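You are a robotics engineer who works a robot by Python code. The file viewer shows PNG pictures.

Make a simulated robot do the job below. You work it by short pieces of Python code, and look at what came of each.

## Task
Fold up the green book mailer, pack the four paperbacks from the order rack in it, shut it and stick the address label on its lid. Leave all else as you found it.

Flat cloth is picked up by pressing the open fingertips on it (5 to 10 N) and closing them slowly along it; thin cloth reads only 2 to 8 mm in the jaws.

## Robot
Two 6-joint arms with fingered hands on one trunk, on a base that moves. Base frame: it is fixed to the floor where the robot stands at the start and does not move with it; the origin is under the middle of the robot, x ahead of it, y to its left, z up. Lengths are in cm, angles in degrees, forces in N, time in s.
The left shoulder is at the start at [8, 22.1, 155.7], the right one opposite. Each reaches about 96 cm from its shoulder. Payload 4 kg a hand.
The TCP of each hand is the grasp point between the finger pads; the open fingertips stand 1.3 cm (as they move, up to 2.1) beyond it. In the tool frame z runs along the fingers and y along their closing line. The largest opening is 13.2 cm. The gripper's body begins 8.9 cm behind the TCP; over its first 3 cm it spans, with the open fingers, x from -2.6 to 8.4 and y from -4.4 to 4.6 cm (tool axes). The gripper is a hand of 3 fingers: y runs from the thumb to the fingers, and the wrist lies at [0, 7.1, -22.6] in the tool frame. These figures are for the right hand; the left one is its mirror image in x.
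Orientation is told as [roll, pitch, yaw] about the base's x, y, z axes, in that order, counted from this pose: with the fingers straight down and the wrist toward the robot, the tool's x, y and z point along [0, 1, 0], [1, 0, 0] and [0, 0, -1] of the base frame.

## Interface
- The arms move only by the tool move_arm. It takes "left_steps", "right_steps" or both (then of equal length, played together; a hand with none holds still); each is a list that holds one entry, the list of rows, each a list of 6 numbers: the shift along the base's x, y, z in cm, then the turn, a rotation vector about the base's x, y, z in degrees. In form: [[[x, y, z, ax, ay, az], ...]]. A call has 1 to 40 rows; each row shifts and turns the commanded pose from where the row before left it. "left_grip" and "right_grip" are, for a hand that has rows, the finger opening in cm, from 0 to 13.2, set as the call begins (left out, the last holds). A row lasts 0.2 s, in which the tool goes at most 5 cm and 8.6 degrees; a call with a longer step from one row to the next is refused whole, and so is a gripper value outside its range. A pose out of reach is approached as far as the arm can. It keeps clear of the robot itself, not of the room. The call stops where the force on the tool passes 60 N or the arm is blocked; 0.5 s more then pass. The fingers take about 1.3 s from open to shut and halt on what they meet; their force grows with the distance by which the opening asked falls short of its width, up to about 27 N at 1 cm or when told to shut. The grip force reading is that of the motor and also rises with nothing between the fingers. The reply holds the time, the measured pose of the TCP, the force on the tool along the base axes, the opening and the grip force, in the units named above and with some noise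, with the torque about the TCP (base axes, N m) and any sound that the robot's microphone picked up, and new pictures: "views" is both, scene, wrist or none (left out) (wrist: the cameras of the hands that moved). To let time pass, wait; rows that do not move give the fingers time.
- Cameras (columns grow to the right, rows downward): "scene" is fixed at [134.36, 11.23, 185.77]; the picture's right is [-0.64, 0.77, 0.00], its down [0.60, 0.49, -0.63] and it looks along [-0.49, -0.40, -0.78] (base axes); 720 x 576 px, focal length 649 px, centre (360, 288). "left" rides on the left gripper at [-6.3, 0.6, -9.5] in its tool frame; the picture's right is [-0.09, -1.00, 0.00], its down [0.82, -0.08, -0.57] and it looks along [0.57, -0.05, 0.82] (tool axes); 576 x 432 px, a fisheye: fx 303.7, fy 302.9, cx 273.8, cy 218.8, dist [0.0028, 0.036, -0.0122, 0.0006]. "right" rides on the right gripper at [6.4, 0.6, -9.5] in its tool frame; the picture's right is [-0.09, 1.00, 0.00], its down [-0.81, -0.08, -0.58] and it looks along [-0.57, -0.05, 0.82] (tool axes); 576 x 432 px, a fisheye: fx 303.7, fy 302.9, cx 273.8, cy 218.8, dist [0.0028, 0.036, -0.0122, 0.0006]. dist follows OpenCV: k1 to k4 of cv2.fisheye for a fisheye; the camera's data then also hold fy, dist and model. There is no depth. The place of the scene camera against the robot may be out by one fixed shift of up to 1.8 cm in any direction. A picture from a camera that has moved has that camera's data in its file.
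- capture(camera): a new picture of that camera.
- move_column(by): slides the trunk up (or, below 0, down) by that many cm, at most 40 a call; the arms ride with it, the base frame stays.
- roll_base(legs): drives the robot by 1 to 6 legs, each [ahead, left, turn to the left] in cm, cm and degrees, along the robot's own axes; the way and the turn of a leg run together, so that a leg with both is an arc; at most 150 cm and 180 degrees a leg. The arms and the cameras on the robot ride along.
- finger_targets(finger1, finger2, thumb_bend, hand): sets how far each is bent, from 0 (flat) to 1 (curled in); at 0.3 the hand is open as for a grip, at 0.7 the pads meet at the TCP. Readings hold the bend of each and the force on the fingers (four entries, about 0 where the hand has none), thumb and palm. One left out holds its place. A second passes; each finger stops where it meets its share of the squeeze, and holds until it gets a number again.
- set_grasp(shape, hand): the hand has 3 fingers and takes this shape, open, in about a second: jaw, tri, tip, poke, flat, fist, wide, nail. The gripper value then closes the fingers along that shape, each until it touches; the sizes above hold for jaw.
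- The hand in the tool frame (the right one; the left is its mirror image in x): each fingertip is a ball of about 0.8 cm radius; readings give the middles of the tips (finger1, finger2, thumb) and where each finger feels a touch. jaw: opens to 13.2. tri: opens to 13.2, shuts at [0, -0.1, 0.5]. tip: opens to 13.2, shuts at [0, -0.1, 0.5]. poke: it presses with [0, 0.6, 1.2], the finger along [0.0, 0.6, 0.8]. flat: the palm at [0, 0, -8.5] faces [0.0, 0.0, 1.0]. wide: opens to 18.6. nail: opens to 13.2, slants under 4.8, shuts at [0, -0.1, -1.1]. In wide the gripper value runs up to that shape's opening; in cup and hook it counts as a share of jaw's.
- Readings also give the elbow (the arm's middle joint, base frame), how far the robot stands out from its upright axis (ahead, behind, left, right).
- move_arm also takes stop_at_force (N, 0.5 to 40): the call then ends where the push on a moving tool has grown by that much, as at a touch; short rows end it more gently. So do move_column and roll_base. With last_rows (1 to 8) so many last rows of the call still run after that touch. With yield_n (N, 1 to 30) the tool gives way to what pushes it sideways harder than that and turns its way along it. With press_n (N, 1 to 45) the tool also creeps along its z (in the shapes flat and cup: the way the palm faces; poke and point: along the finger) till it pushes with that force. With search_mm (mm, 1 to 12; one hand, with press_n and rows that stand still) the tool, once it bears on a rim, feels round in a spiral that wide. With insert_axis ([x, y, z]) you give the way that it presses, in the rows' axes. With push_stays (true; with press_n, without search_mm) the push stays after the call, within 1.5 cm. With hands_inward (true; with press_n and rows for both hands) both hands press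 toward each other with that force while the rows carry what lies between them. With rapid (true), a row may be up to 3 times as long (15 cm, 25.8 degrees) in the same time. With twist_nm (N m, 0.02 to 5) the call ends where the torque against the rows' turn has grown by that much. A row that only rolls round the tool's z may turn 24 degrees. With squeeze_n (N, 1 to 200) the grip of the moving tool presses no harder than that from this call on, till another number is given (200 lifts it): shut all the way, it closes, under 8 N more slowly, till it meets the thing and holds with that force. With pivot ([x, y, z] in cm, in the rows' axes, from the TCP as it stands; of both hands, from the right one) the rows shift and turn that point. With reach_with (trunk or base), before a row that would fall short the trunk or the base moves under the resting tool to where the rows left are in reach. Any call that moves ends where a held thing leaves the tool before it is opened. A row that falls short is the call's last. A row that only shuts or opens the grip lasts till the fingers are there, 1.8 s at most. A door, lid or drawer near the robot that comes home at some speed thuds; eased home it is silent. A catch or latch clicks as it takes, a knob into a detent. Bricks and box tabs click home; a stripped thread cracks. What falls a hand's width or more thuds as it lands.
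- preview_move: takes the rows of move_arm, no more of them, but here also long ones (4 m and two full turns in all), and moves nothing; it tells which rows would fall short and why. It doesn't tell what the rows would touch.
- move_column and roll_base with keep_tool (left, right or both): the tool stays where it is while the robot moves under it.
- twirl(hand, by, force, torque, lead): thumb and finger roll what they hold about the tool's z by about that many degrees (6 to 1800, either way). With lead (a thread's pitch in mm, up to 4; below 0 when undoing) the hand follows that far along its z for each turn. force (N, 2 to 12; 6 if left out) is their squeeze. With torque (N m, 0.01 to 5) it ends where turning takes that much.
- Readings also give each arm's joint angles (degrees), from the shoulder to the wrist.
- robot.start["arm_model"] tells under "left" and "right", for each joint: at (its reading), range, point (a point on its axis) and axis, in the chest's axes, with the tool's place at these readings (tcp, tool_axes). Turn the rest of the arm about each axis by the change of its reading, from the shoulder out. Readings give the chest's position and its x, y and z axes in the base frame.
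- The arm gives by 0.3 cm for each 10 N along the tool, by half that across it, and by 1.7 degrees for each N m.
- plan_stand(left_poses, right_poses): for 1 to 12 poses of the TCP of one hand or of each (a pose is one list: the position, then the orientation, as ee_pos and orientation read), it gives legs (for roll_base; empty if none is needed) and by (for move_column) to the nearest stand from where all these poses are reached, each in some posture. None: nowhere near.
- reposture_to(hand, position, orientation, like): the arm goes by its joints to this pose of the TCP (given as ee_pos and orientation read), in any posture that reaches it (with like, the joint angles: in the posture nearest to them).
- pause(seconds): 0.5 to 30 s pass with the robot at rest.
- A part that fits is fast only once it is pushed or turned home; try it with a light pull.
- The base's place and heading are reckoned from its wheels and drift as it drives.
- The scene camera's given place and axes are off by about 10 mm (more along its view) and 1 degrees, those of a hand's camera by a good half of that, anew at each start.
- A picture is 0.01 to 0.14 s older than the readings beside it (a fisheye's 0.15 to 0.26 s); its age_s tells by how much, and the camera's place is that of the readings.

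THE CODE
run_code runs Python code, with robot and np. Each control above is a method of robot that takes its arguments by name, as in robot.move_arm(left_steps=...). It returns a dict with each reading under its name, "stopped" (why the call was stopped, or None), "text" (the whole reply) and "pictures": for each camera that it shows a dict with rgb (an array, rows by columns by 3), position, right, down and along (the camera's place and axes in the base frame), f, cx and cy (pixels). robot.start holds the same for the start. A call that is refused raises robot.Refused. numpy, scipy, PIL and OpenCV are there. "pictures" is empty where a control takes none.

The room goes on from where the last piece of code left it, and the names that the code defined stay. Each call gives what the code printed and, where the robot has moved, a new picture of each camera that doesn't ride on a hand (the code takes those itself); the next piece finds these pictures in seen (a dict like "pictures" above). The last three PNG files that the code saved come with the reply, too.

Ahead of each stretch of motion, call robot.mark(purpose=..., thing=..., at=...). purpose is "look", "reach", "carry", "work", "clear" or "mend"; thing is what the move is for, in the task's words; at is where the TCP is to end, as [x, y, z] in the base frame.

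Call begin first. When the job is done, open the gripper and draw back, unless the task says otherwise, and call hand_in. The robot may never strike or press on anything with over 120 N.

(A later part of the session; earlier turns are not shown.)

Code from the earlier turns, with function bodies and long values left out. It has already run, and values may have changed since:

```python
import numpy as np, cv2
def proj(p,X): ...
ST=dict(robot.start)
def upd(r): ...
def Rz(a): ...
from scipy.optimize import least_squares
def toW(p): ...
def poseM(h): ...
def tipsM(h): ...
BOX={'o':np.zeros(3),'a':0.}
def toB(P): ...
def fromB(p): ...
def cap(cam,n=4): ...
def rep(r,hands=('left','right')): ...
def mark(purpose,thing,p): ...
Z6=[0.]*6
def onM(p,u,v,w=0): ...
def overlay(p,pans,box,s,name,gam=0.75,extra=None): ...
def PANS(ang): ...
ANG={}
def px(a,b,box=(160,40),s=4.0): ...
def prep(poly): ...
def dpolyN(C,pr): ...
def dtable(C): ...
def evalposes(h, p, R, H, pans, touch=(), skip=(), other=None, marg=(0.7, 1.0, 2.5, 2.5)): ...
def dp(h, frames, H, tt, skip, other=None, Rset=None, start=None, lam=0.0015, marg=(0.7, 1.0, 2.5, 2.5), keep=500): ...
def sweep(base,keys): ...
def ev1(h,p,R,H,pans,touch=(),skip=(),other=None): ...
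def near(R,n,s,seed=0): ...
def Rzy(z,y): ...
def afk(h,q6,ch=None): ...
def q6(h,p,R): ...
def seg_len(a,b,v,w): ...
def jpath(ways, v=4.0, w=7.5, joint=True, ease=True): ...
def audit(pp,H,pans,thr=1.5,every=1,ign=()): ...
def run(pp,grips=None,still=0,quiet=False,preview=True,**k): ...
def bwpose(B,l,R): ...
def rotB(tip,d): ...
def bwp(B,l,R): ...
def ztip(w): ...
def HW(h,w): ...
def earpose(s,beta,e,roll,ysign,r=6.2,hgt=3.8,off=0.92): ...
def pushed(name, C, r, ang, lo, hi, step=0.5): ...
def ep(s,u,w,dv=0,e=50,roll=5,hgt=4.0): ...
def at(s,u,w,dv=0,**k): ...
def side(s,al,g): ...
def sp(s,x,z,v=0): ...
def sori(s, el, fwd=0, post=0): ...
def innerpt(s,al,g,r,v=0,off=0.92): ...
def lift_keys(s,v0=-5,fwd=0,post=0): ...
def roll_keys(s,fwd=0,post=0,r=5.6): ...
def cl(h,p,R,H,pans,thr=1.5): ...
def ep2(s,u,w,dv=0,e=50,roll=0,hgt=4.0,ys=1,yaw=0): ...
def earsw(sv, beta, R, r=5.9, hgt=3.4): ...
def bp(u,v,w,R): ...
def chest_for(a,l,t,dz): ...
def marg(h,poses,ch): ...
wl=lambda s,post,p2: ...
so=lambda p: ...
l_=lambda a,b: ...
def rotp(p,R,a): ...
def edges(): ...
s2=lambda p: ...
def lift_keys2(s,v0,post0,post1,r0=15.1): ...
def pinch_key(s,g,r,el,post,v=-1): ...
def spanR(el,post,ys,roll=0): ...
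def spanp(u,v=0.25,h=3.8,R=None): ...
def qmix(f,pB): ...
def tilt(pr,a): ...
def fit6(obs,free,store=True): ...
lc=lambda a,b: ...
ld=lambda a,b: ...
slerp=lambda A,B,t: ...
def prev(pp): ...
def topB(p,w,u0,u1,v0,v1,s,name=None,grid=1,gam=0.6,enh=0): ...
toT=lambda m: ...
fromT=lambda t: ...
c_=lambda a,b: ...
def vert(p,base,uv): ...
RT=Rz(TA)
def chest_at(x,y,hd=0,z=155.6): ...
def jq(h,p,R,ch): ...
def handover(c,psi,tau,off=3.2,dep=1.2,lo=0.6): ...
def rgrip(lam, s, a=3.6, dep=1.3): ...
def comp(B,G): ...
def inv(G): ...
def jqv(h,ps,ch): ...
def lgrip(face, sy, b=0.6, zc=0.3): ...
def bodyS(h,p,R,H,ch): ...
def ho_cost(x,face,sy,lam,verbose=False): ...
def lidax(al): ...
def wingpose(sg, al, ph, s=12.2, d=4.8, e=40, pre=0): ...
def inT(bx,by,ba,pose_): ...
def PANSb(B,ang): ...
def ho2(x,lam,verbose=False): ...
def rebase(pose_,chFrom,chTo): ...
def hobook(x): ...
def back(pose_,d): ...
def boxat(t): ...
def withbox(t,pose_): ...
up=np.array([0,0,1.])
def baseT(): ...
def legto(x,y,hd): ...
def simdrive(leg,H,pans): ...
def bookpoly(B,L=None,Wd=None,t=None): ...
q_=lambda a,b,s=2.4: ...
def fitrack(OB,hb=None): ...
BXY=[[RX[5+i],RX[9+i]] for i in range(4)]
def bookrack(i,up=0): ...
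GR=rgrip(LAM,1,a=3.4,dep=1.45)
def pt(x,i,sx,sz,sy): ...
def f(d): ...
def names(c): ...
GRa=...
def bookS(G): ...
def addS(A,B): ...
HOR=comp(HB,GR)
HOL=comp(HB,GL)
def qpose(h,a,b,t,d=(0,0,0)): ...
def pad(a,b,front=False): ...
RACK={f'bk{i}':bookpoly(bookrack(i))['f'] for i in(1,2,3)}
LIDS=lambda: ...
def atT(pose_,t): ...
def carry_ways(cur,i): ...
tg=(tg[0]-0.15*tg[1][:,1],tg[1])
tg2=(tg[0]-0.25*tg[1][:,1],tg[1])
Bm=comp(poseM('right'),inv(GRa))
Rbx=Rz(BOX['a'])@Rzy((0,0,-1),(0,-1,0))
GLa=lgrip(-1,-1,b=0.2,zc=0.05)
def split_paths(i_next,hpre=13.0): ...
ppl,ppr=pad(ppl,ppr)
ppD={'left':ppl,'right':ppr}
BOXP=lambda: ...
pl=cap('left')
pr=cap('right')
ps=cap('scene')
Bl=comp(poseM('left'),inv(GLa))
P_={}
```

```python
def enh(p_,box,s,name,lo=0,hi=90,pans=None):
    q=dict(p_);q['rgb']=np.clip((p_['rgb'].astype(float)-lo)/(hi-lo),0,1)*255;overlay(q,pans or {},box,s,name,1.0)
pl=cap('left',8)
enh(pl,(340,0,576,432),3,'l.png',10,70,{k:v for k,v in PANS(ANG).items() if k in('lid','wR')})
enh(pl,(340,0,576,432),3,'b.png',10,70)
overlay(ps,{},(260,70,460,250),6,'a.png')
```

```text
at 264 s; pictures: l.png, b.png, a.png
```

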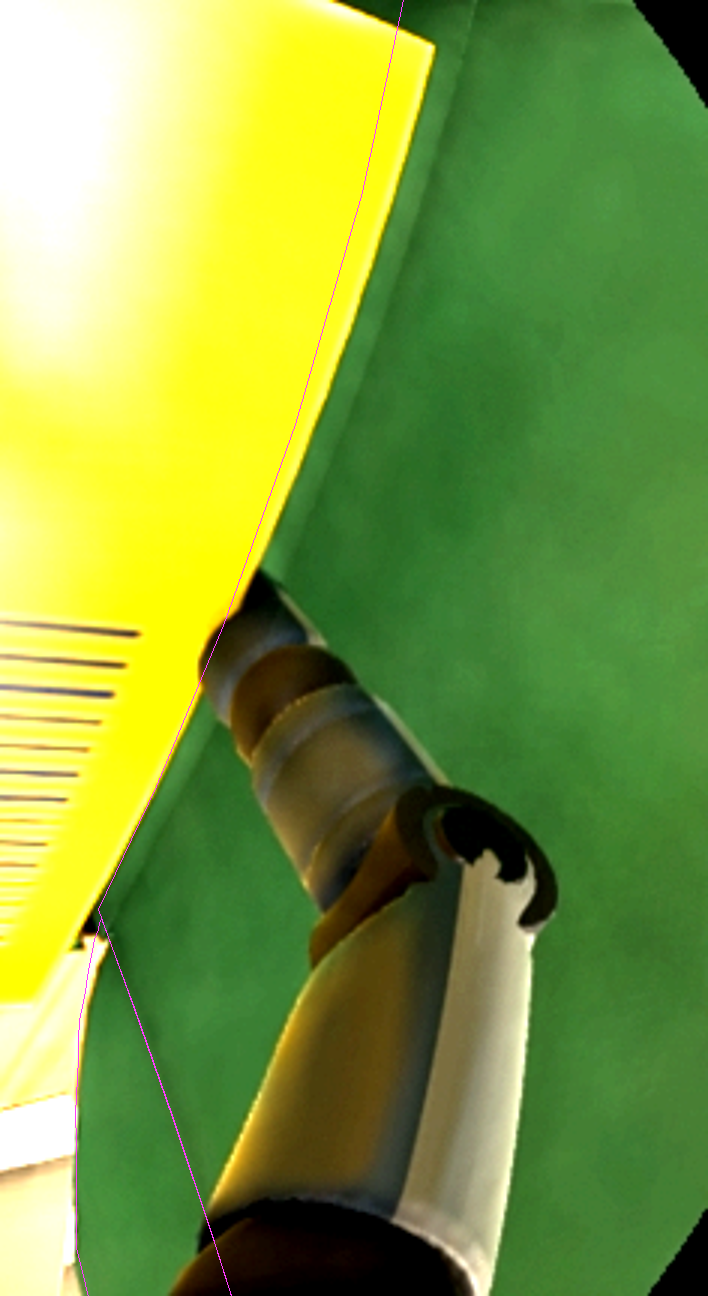

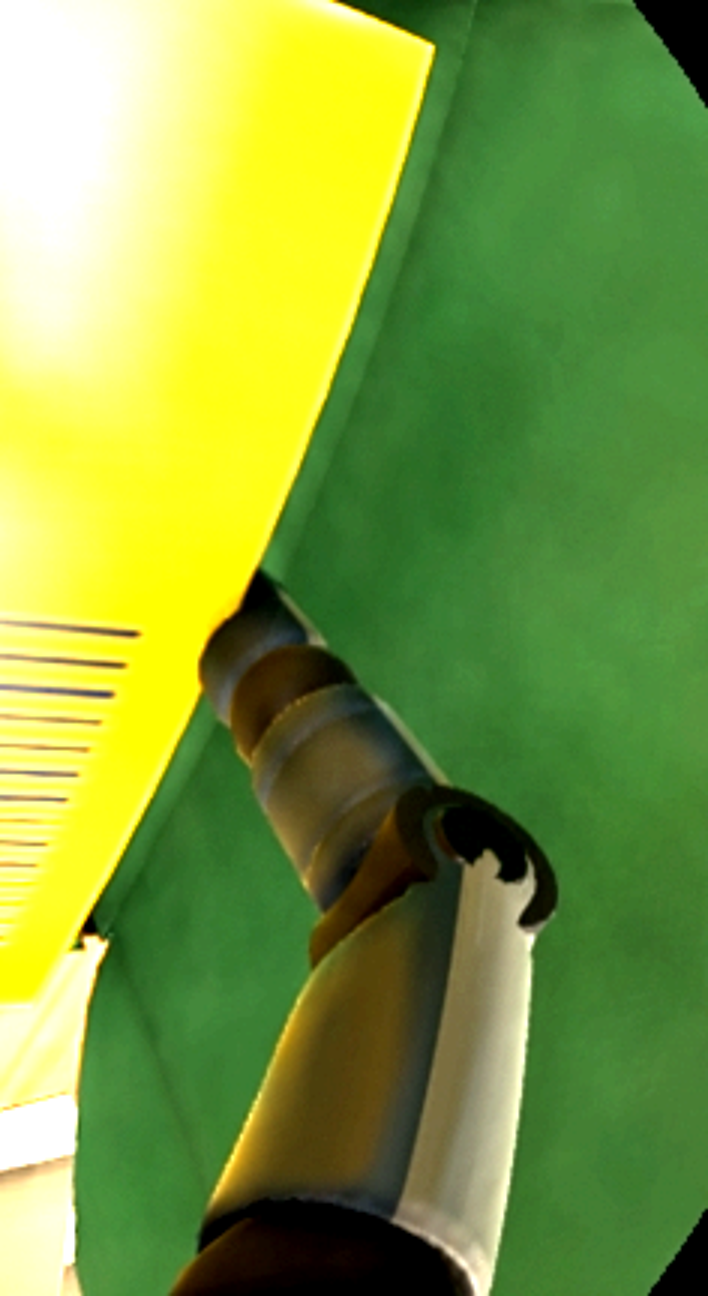

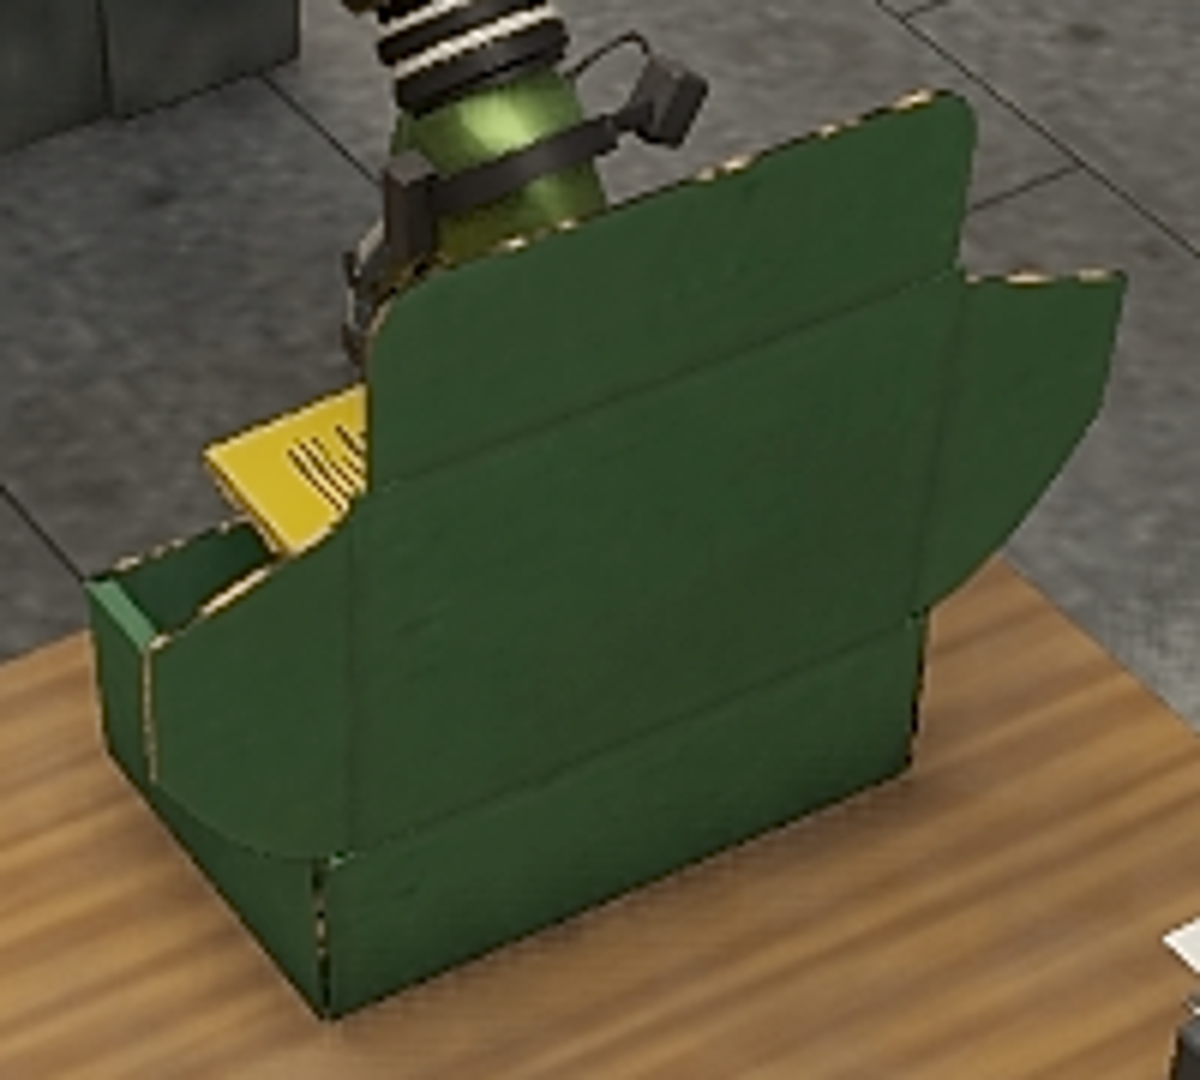

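```python
for a,b in((472,0),(395,280),(292,570),(190,780),(112,920)):
    u_=px(a,b,(340,0),3);print([toB(onM(pl,*u_,w)).round(2).tolist() for w in(8.0,8.4)])
bx=(260,70)
for nm,a,b,w in(('back right bottom',330,1020,-0.1),('back left bottom',912,767,-0.1),('front right bottom',106,752,-0.1),('front right top',87,583,8.25),('back left top',930,607,8.2),('book corner',205,455,13.55)):
    print(nm,toB(onM(ps,*px(a,b,bx,6),w)).round(2))
print('book corner by hand',toB(bookpoly(Bl)['b']).round(2) if 0 else [toB(x).round(2).tolist() for x in bookpoly(Bl)['b']])
print(toB(poseM('left')[0]),[toB(x).round(2).tolist() for x in tipsM('left')],ANG)
```

```text
[[-10.86, 9.96, 7.97], [-10.73, 9.65, 8.37]]
[[-5.42, 9.78, 7.97], [-5.45, 9.48, 8.37]]
[[0.78, 9.68, 7.97], [0.58, 9.39, 8.37]]
[[6.55, 9.38, 7.97], [6.2, 9.09, 8.37]]
[[11.75, 9.12, 7.97], [11.26, 8.84, 8.37]]
back right bottom [12.58  7.72 -0.13]
back left bottom [-12.45   8.42  -0.13]
front right bottom [12.44 -8.57 -0.13]
front right top [12.57 -8.35  8.22]
back left top [-12.06   8.92   8.17]
book corner [ 8.51 -6.34 13.52]
book corner by hand [[8.37, -5.51, 13.51], [-8.63, -5.51, 13.57], [-8.62, 5.29, 13.59], [8.38, 5.29, 13.53]]
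[-0.33 -0.11 13.1 ] [[-1.52, -6.39, 12.6], [0.93, -6.33, 12.65], [-0.31, 5.77, 12.66]] {'B': 86, 'lid': 0.5, 'F': 87, 'wR': 0, 'eFR': 90, 'eBR': 90, 'eBL': 90, 'eFL': 90, 'SL': 89, 'PL': 88, 'IL': 92, 'SR': 89, 'PR': 90, 'IR': 90}
at 264 s; pictures: none, as the robot has not moved
```

```python
BOX['o']=fromB((0,0.7,0));BOX['a']-=1.8
Rbx=Rz(BOX['a'])@Rzy((0,0,-1),(0,-1,0))
def lower(i,hL,dy=0.0,right=True):
    pl0,Rl0=poseM('left');tl=fromB((-0.2,0.15,hL));top=fromB((-0.2,0.15,11.0))
    ppl=[(pl0+(top-pl0)*0.6,slerp(Rl0,Rbx,0.6)),(top,Rbx)]+[(top+(tl-top)*t,Rbx) for t in(0.22,0.46,0.68,0.85,0.95,1)]
    if not right: return {'left':ppl}
    pk=comp(bookrack(i),GR);pk=(pk[0]+RT@np.array([0,dy,0]),pk[1]);pc,Rc=poseM('right');d=pk[0]-pc
    ppr=[(pc+np.r_[d[:2]*min(1,t*4),d[2]*t],pk[1]) for t in(0.1,0.25,0.45,0.65,0.82,0.94,1,1)]
    return {'left':ppl,'right':ppr}
pp=lower(1,1.65,-0.2)
audit(pp,{'left':HW('left',10.6),'right':HW('right',2.4)},BOXP(),1.2,ign=('table',))
mark('carry','paperbacks',pp['left'][-1][0])
r=run(pp)
pl=cap('left');pr=cap('right')
overlay(pl,{k:v for k,v in PANS(ANG).items() if k in('base','F','B','PR')},(0,0,576,432),2.0,'l.png');overlay(pr,{},(0,0,576,432),1.6,'r.png')
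```

```text
left 8 rows ok True qmin [ 32.  -3.  84.  22. -67. 136.] qmax [ 32.  -1. 103.  27. -52. 144.]
right 8 rows ok True qmin [ 46.  12.  80.  18. -58. 122.] qmax [ 46.  13.  85.  20. -53. 124.]
  4  L{'B': 1.1}
  5  L{'B': 1.0}
  6  L{'B': 0.9}
  7  L{'B': 0.9}
t 265.8 stopped: None
  left M [-10.94  -7.82   1.56] F [ 0.26  1.03 -0.6 ] w 10.52 gf 22.5 ff [9.7, 10.6, 0.0, 0.0, 20.5, 0.1] tips [[-10.31, -14.19, 1.08], [-7.98, -13.44, 1.13], [-12.58, -2.18, 1.1]]
  right M [88.2  25.24 10.33] F [ 0.11 -0.16 -0.4 ] w 2.42 gf 0.0 ff [0.0, 0.0, 0.1, 0.1, 0.1, 0.0] tips [[90.02, 23.7, 10.22], [87.86, 22.99, 9.41], [87.77, 27.28, 9.96]]
  > left_touch: [[-1.12, 5.67, 0.18], [1.23, 5.65, 0.27], [0.06, -5.32, 0.1]]
at 266 s; pictures: scene, l.png, r.png
```

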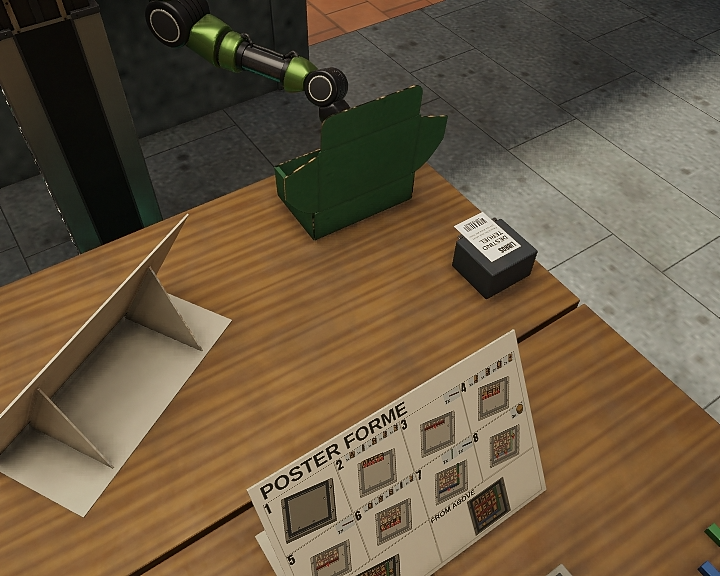

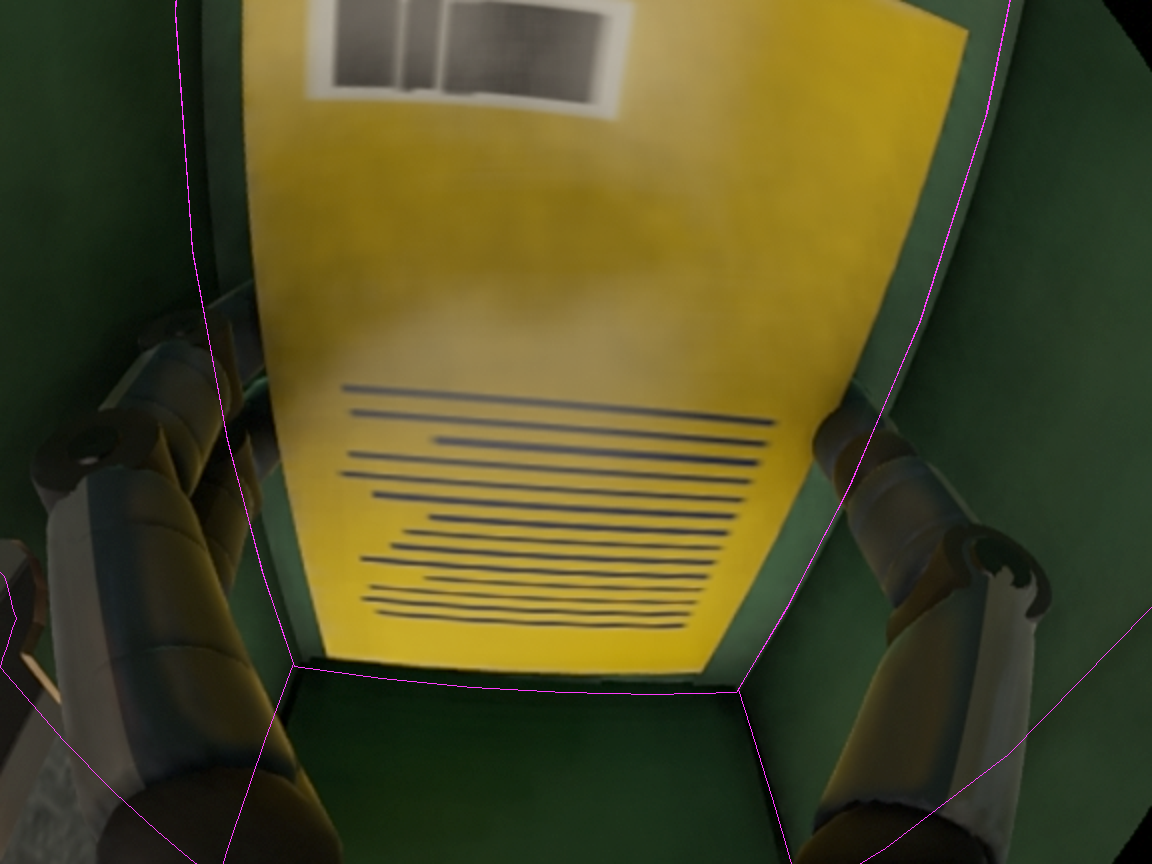

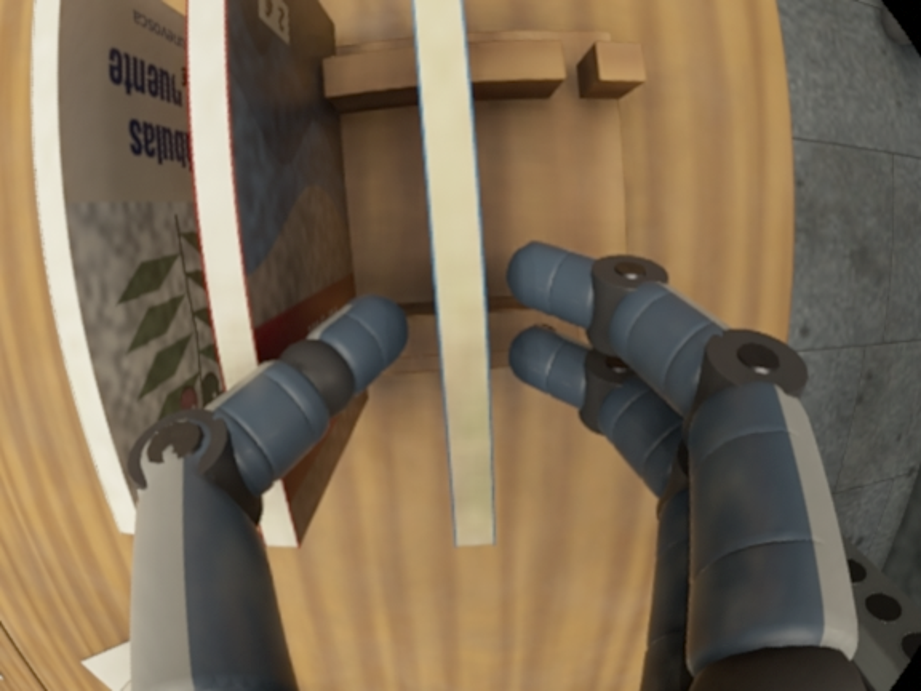

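```python
BOX['o']=fromB((0,0.35,0));BOX['a']-=0.4;Rbx=Rz(BOX['a'])@Rzy((0,0,-1),(0,-1,0))
pc,Rc=poseM('left')
r=run({'left':[(fromB((-0.2,0.15,1.55)),Rbx)],'right':[poseM('right')]},grips={'left':11.5,'right':0},squeeze_n=200,still=3)
PK=poseM('right')
pl=cap('left');pr=cap('right')
overlay(pl,{k:v for k,v in PANS(ANG).items() if k in('base',)},(0,0,576,432),2.0,'l.png');overlay(pr,{},(0,0,576,432),1.6,'r.png')
```

```text
t 267.6 stopped: None
  left M [-11.34  -7.47   1.65] F [-0.33 -0.23 -0.1 ] w 11.5 gf 0.0 ff [0.1, 0.1, 0.0, 0.0, 0.0, 0.1] tips [[-10.75, -14.08, 1.01], [-8.42, -13.47, 1.14], [-13.09, -0.99, 1.24]]
  right M [88.25 25.21 10.29] F [0.22 0.03 0.1 ] w 0.69 gf 27.5 ff [13.5, 12.1, 0.0, 0.1, 25.2, 0.0] tips [[89.87, 24.66, 10.27], [87.62, 23.95, 9.44], [88.04, 26.11, 10.0]]
  > right_touch: [[1.17, 0.6, 0.48], [-1.15, 0.65, 0.53], [0.01, -0.35, 0.32]]
at 268 s; pictures: scene, l.png, r.png
```

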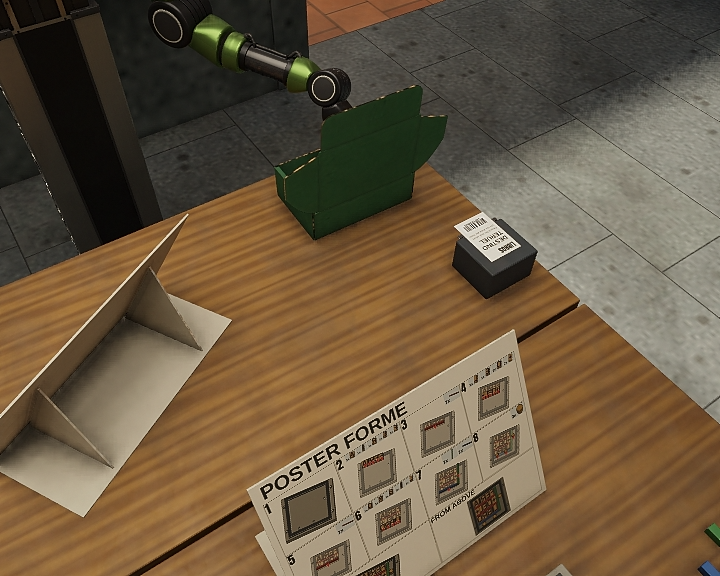

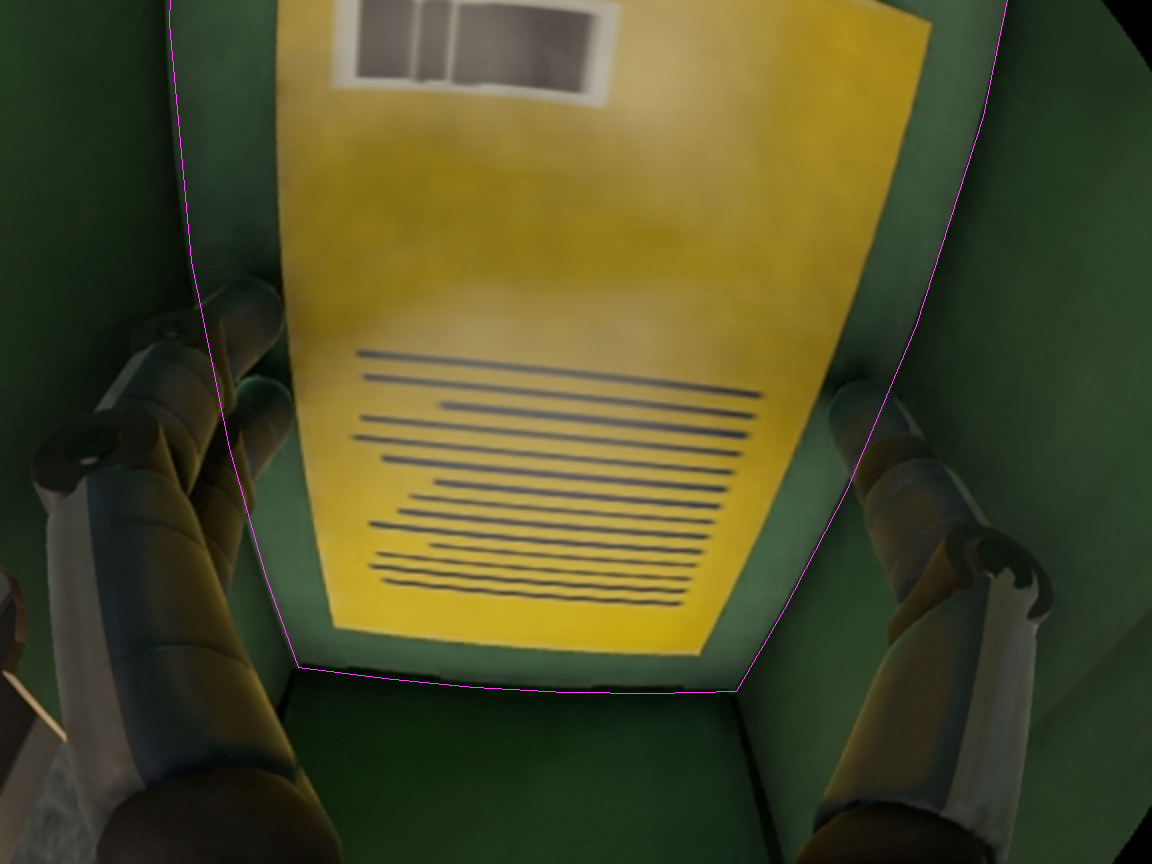

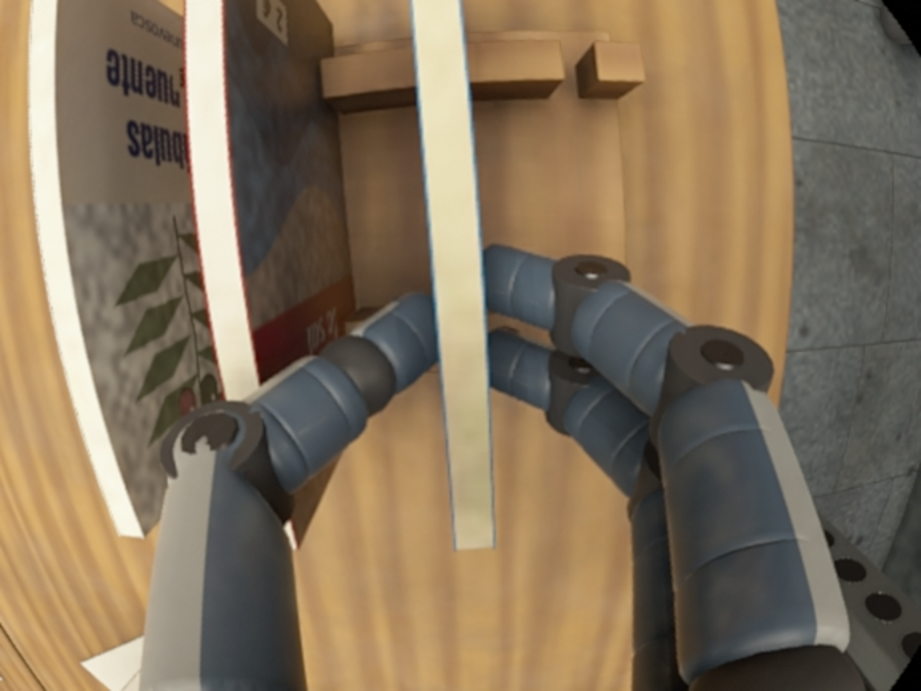

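```python
def clear_min(pp,H,pans):
    o={}
    for h in pp:
        for i,x in enumerate(pp[h]):
            for k,v in cl(h,*x,H[h],pans,50)[2].items():
                if v<o.get((h[0],k),(99,))[0]: o[h[0],k]=(v,i)
    return {k:v for k,v in o.items() if v[0]<3.5}
def meet(i):
    cl_,cr_=poseM('left'),poseM('right')
    topL=(np.r_[cl_[0][:2],11.5],cl_[1]);pre=back(HOL,7)
    ppl=jpath({'left':[(np.r_[cl_[0][:2],7.5],cl_[1]),topL,atT(qpose('left',topL,pre,0.45),(34,11.5,22)),pre]},v=[2.6,3,3,3],w=6)['left']
    lift=(cr_[0]+5.6*up,cr_[1])
    ppr=jpath({'right':[(cr_[0]+3.5*up,cr_[1]),lift]+carry_ways(lift,i)},v=[2,2.6,4.3,4.4,4.3],w=7.5)['right']
    print(len(ppl),len(ppr));ppl,ppr=pad(ppl,ppr);return {'left':ppl,'right':ppr}
GRa=comp(inv(bookrack(1)),PK);GRa=(GRa[0]*np.array([1,1,0]),GRa[1])
pp=meet(1);RACK={f'bk{i}':bookpoly(bookrack(i))['f'] for i in(2,3)}
HH={'left':HW('left',11.5),'right':addS(HW('right',1.0),bookS(GR))}
cm=clear_min(pp,HH,{**RACK,**BOXP()});print(cm);audit(pp,HH,{},0.1)
print([ (toT(x[0])).round(1).tolist() for x in pp['right'][:8]])
```

```text
17 22
{('l', 'F'): (0.7, 0), ('l', 'B'): (0.6, 0), ('l', 'lid'): (0.9, 2), ('l', 'table'): (1.8, 0), ('r', 'bk2'): (1.7, 0), ('r', 'table'): (1.4, 0)}
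left 22 rows ok True qmin [ 14.  -6.  86.  24. -95. 136.] qmax [ 35.  -0. 119.  74. -54. 153.]
right 22 rows ok True qmin [ -5. -12.  82.  18. -94. 122.] qmax [ 46.  13. 126.  91. -54. 133.]
[[127.0, 16.6, 11.3], [127.0, 16.6, 13.3], [127.0, 16.6, 15.5], [124.7, 16.1, 18.2], [120.8, 15.1, 19.3], [116.9, 14.1, 19.9], [112.8, 13.3, 19.9], [108.6, 12.6, 20.0]]
at 268 s; pictures: none, as the robot has not moved
```

```python
mark('carry','paperbacks',HOR[0])
r=run(pp,still=1)
pl=cap('left');pr=cap('right')
Bm=comp(poseM('right'),inv(GRa))
overlay(pl,bookpoly(Bm),(0,0,576,432),2.0,'l.png');overlay(pr,bookpoly(Bm),(0,0,576,432),1.6,'r.png')
```

```text
t 272.8 stopped: None
  left M [18.81 -1.81 28.63] F [ 0.77 -0.93  0.  ] w 11.5 gf 0.0 ff [0.0, 0.1, 0.0, 0.0, 0.0, 0.0] tips [[16.07, -6.74, 25.14], [17.48, -8.07, 26.68], [21.6, 3.91, 30.81]]
  right M [27.61 -0.26 27.68] F [ 0.75  0.15 -2.  ] w 0.69 gf 26.9 ff [13.4, 12.8, 0.1, 0.0, 25.3, 0.1] tips [[27.56, 0.42, 26.11], [28.59, -1.52, 27.3], [26.79, -0.45, 28.16]]
  > right_touch: [[1.18, 0.62, 0.47], [-1.06, 0.58, 0.41], [0.02, -0.37, 0.29]]
at 273 s; pictures: scene, l.png, r.png
```

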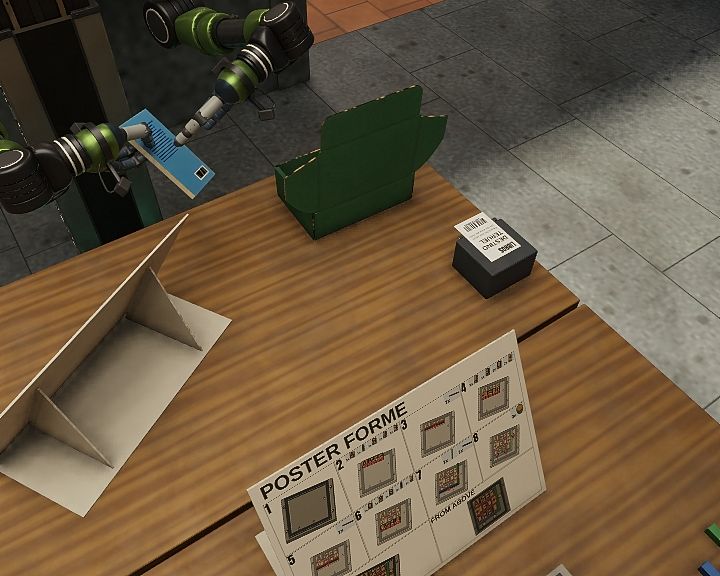

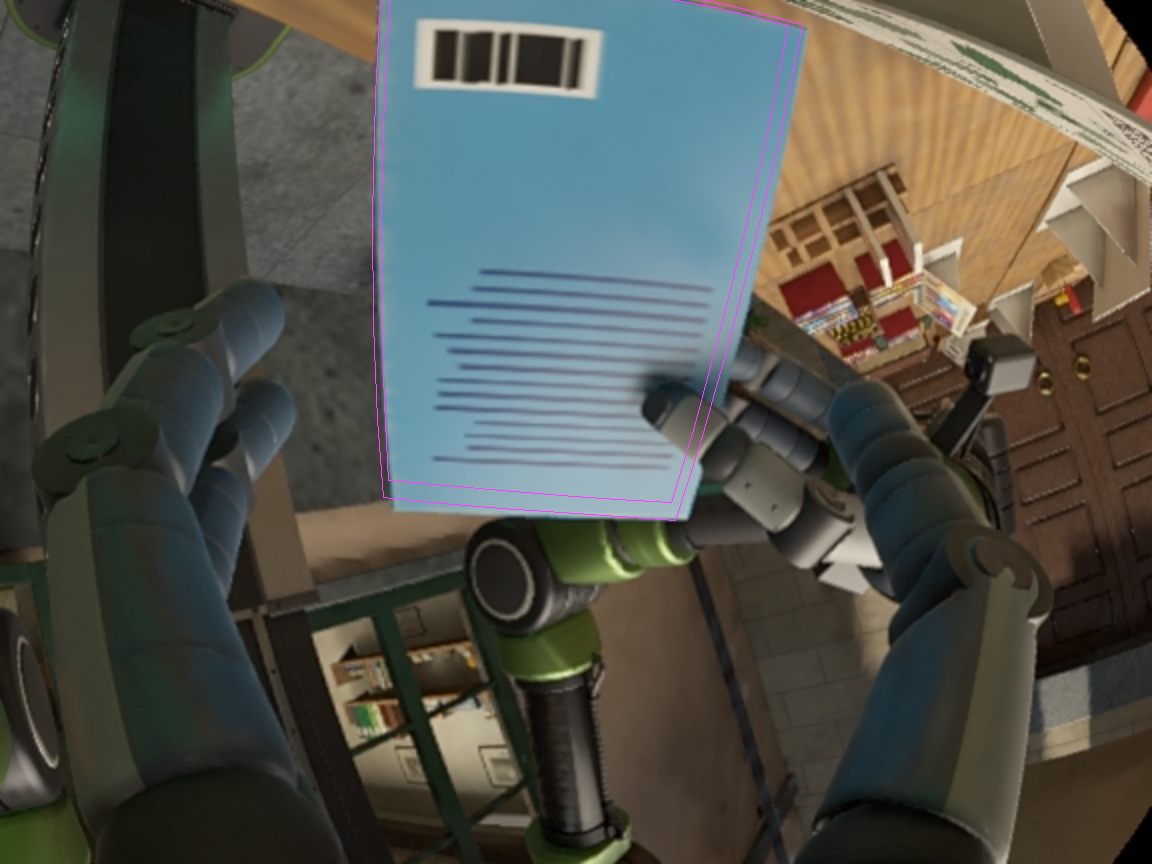

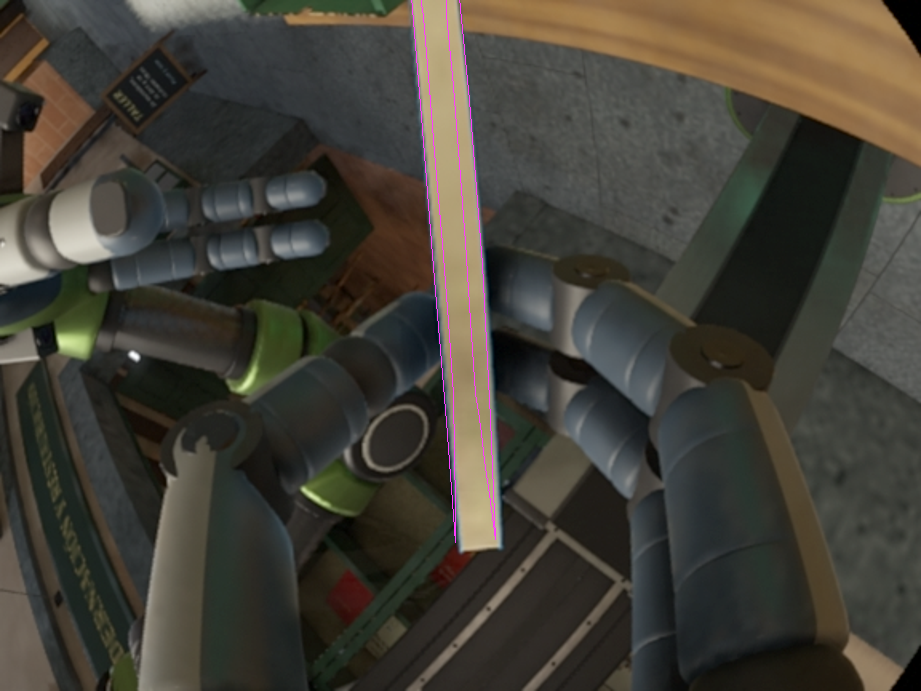

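```python
def fitbook(p_,Bm,cs,s=2.0):
    # cs: corners far-top, near-top, near-bottom, and one point on the bottom edge
    def B_(x): return Bm[0]+Bm[1]@np.array([x[0],x[1],0]),Bm[1]@Rz(x[2])
    def f(x):
        B=B_(x);c=lambda a,b:proj(p_,toW(B[0]+B[1]@np.array([a*8.5,b*5.4,-0.5])))
        o=list(c(1,1)-px(*cs[0],(0,0),s))+list(c(-1,1)-px(*cs[1],(0,0),s))+list(c(-1,-1)-px(*cs[2],(0,0),s))
        e=np.array([c(a,-1) for a in np.linspace(0.4,1.05,30)]);u_=px(*cs[3],(0,0),s);o.append(np.interp(u_[1],e[::-1,1],e[::-1,0])-u_[0]);return np.array(o)
    s_=least_squares(f,np.zeros(3));print('book fit',s_.x,s_.fun.round(1));return B_(s_.x)
def take(B):
    tg=comp(B,lgrip(-1,-1,b=0.1,zc=0.4));tg=(tg[0]-0.15*tg[1][:,1],tg[1]);pc,Rc=poseM('left')
    mark('reach','paperbacks',tg[0])
    r=run({'left':[(pc+(tg[0]-pc)*t,slerp(Rc,tg[1],min(1,t*1.3))) for t in(0.12,0.38,0.68,0.9,1)]},grips={'left':12.6},quiet=True)
    if r['stopped'] or max(ST['left_finger forces'])>1: rep(r);raise Exception('touch')
    r=upd(robot.move_arm(left_steps=[[Z6]*2],left_grip=0,squeeze_n=22));rep(r)
    print([(B[1].T@(t-B[0])).round(2) for t in tipsM('left')])
Bf=fitbook(pl,Bm,[(807,30),(690,519),(394,510),(379,0)])
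take(Bf)
pl=cap('left');pr=cap('right')
overlay(pl,bookpoly(Bf),(0,0,576,432),1.6,'l.png');overlay(pr,{},(100,0,420,240),3,'r.png')
```

```text
book fit [-0.25  0.27 -1.56] [-1.9 -0.9 -1.1  2.   1.5 -1.3  1.6]
t 275.9 stopped: None
  left M [23.93 -1.73 24.04] F [ 0.69 -0.98  1.  ] w 10.37 gf 22.0 ff [10.7, 12.1, 0.1, 0.0, 22.7, 0.0] tips [[21.49, -6.42, 20.71], [22.77, -7.69, 22.38], [26.43, 3.39, 25.84]]
  right M [27.62 -0.19 27.65] F [0.07 0.78 0.  ] w 0.67 gf 27.1 ff [13.0, 12.9, 0.1, 0.1, 26.3, 0.0] tips [[27.59, 0.4, 26.13], [28.57, -1.34, 27.27], [26.8, -0.38, 28.13]]
  > left_touch: [[-1.1, 5.55, 0.4], [1.22, 5.64, 0.38], [-0.02, -5.38, 0.04]]
  > right_touch: [[1.13, 0.5, 0.49], [-1.22, 0.46, 0.41], [-0.01, -0.52, 0.34]]
[array([ 1.57, -6.04,  0.43]), array([-0.88, -6.09,  0.27]), array([0.32, 6.02, 0.28])]
at 276 s; pictures: scene, l.png, r.png
```

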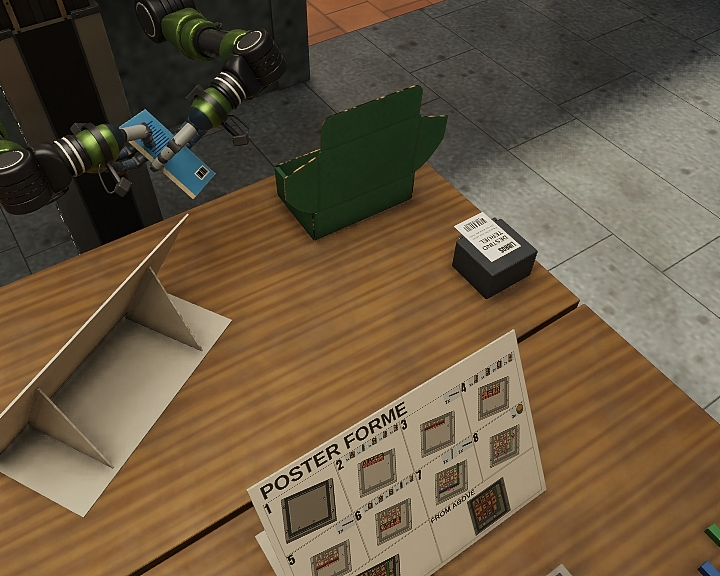

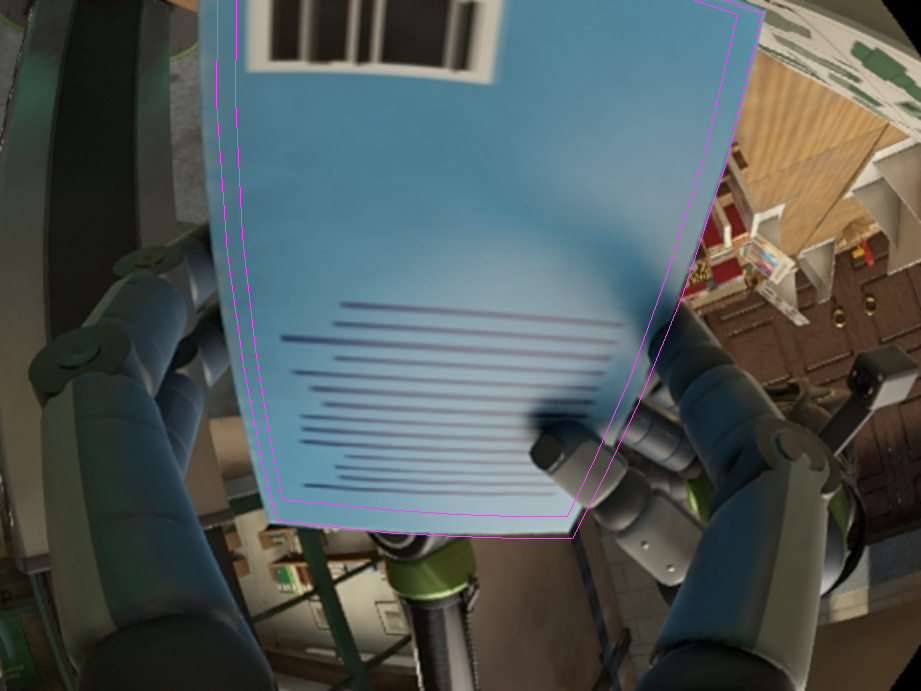

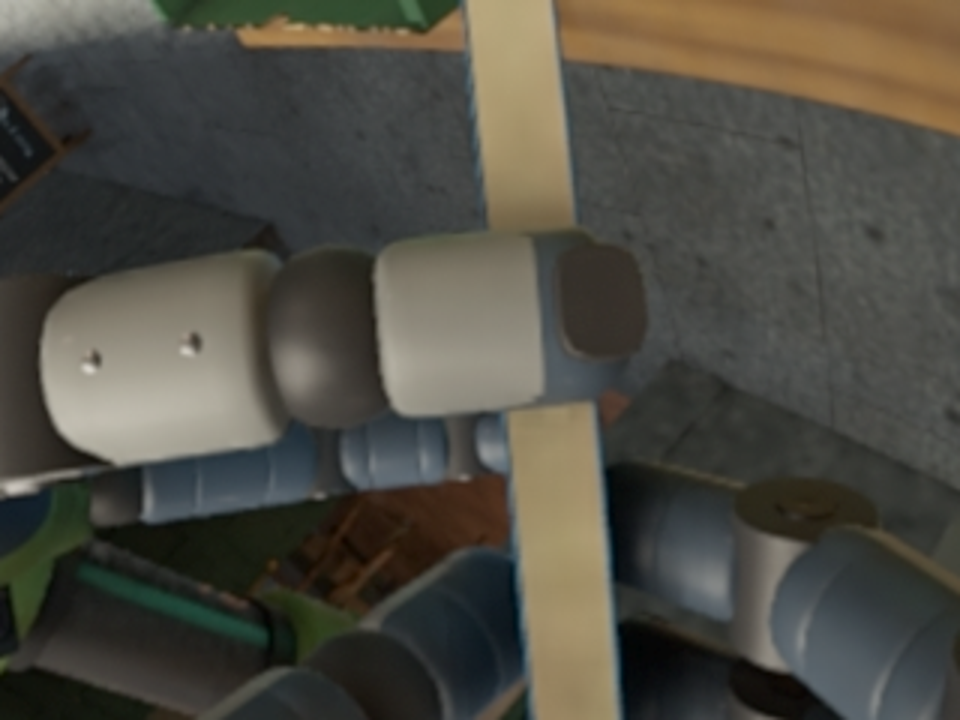

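```python
def split2(i_next,hL):
    cl_,cr_=poseM('left'),poseM('right')
    pre=(fromB((-0.1,-0.5,14.5)),Rbx);m1=atT(qpose('left',cl_,pre,0.5),(39,11.5,20.5))
    ppl=[cl_]*4+jpath({'left':[m1,pre,(fromB((-0.2,0.1,10.3)),Rbx),(fromB((-0.2,0.1,hL+1.6)),Rbx),(fromB((-0.2,0.1,hL)),Rbx)]},v=[4,4,2.4,2.2,1.0],w=7.5)['left']
    if i_next is None: return ppl,None
    return ppl,split_paths(i_next)[1]
for b in BXY[2:]: b[1]-=0.12
ppl,ppr=split2(2,2.35);print(len(ppl),len(ppr));ppl,ppr=pad(ppl,ppr);pp={'left':ppl,'right':ppr}
HH={'left':addS(HW('left',10.6),bookS(GLa)),'right':HW('right',2.4)}
cm=clear_min(pp,HH,{**RACK,**BOXP()});print(cm);audit(pp,HH,{},0.1)
if min(v[0] for v in cm.values())>0.5:
    mark('carry','paperbacks',ppl[-1][0])
    r=run(pp,grips={'right':2.4})
    pl=cap('left');pr=cap('right')
    P_={}
    for i in range(2,4): P_.update({k+str(i):v for k,v in bookpoly(bookrack(i)).items()})
    overlay(pl,{k:v for k,v in PANS(ANG).items() if k in('base',)},(0,0,576,432),1.8,'l.png');overlay(pr,P_,(0,0,576,432),2.0,'r.png')
```

```text
21 21
{('l', 'F'): (1.2, 19), ('l', 'B'): (1.0, 19), ('l', 'PR'): (3.0, 16), ('l', 'PL'): (2.9, 16), ('l', 'lid'): (1.4, 16), ('l', 'table'): (1.1, 20), ('r', 'bk2'): (1.5, 20), ('r', 'bk3'): (2.5, 20)}
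left 21 rows ok True qmin [  6.  -9.  85.  22. -88. 136.] qmax [ 32.  -1. 119.  71. -53. 150.]
right 21 rows ok True qmin [ -5.  -0.  77.  16. -98. 128.] qmax [ 42.  19. 115.  92. -55. 135.]
  0  hands 0.6
  1  hands 0.6
  2  hands 0.6
  3  hands 1.4
t 281.5 stopped: None
  left M [-11.21  -7.44   2.62] F [-0.02  0.72 -0.3 ] w 10.33 gf 21.6 ff [10.5, 11.9, 0.0, 0.0, 22.8, 0.0] tips [[-10.68, -13.61, 2.1], [-8.38, -13.01, 2.16], [-12.84, -1.83, 2.15]]
  right M [86.88 30.16 13.88] F [-0.35 -0.73  0.4 ] w 2.47 gf 0.0 ff [0.0, 0.0, 0.0, 0.0, 0.1, 0.0] tips [[88.67, 28.63, 13.8], [86.57, 27.96, 13.02], [86.32, 32.16, 13.45]]
  > left_touch: [[-1.1, 5.62, 0.39], [1.2, 5.56, 0.36], [0.02, -5.39, 0.08]]
at 281 s; pictures: scene, l.png, r.png
```

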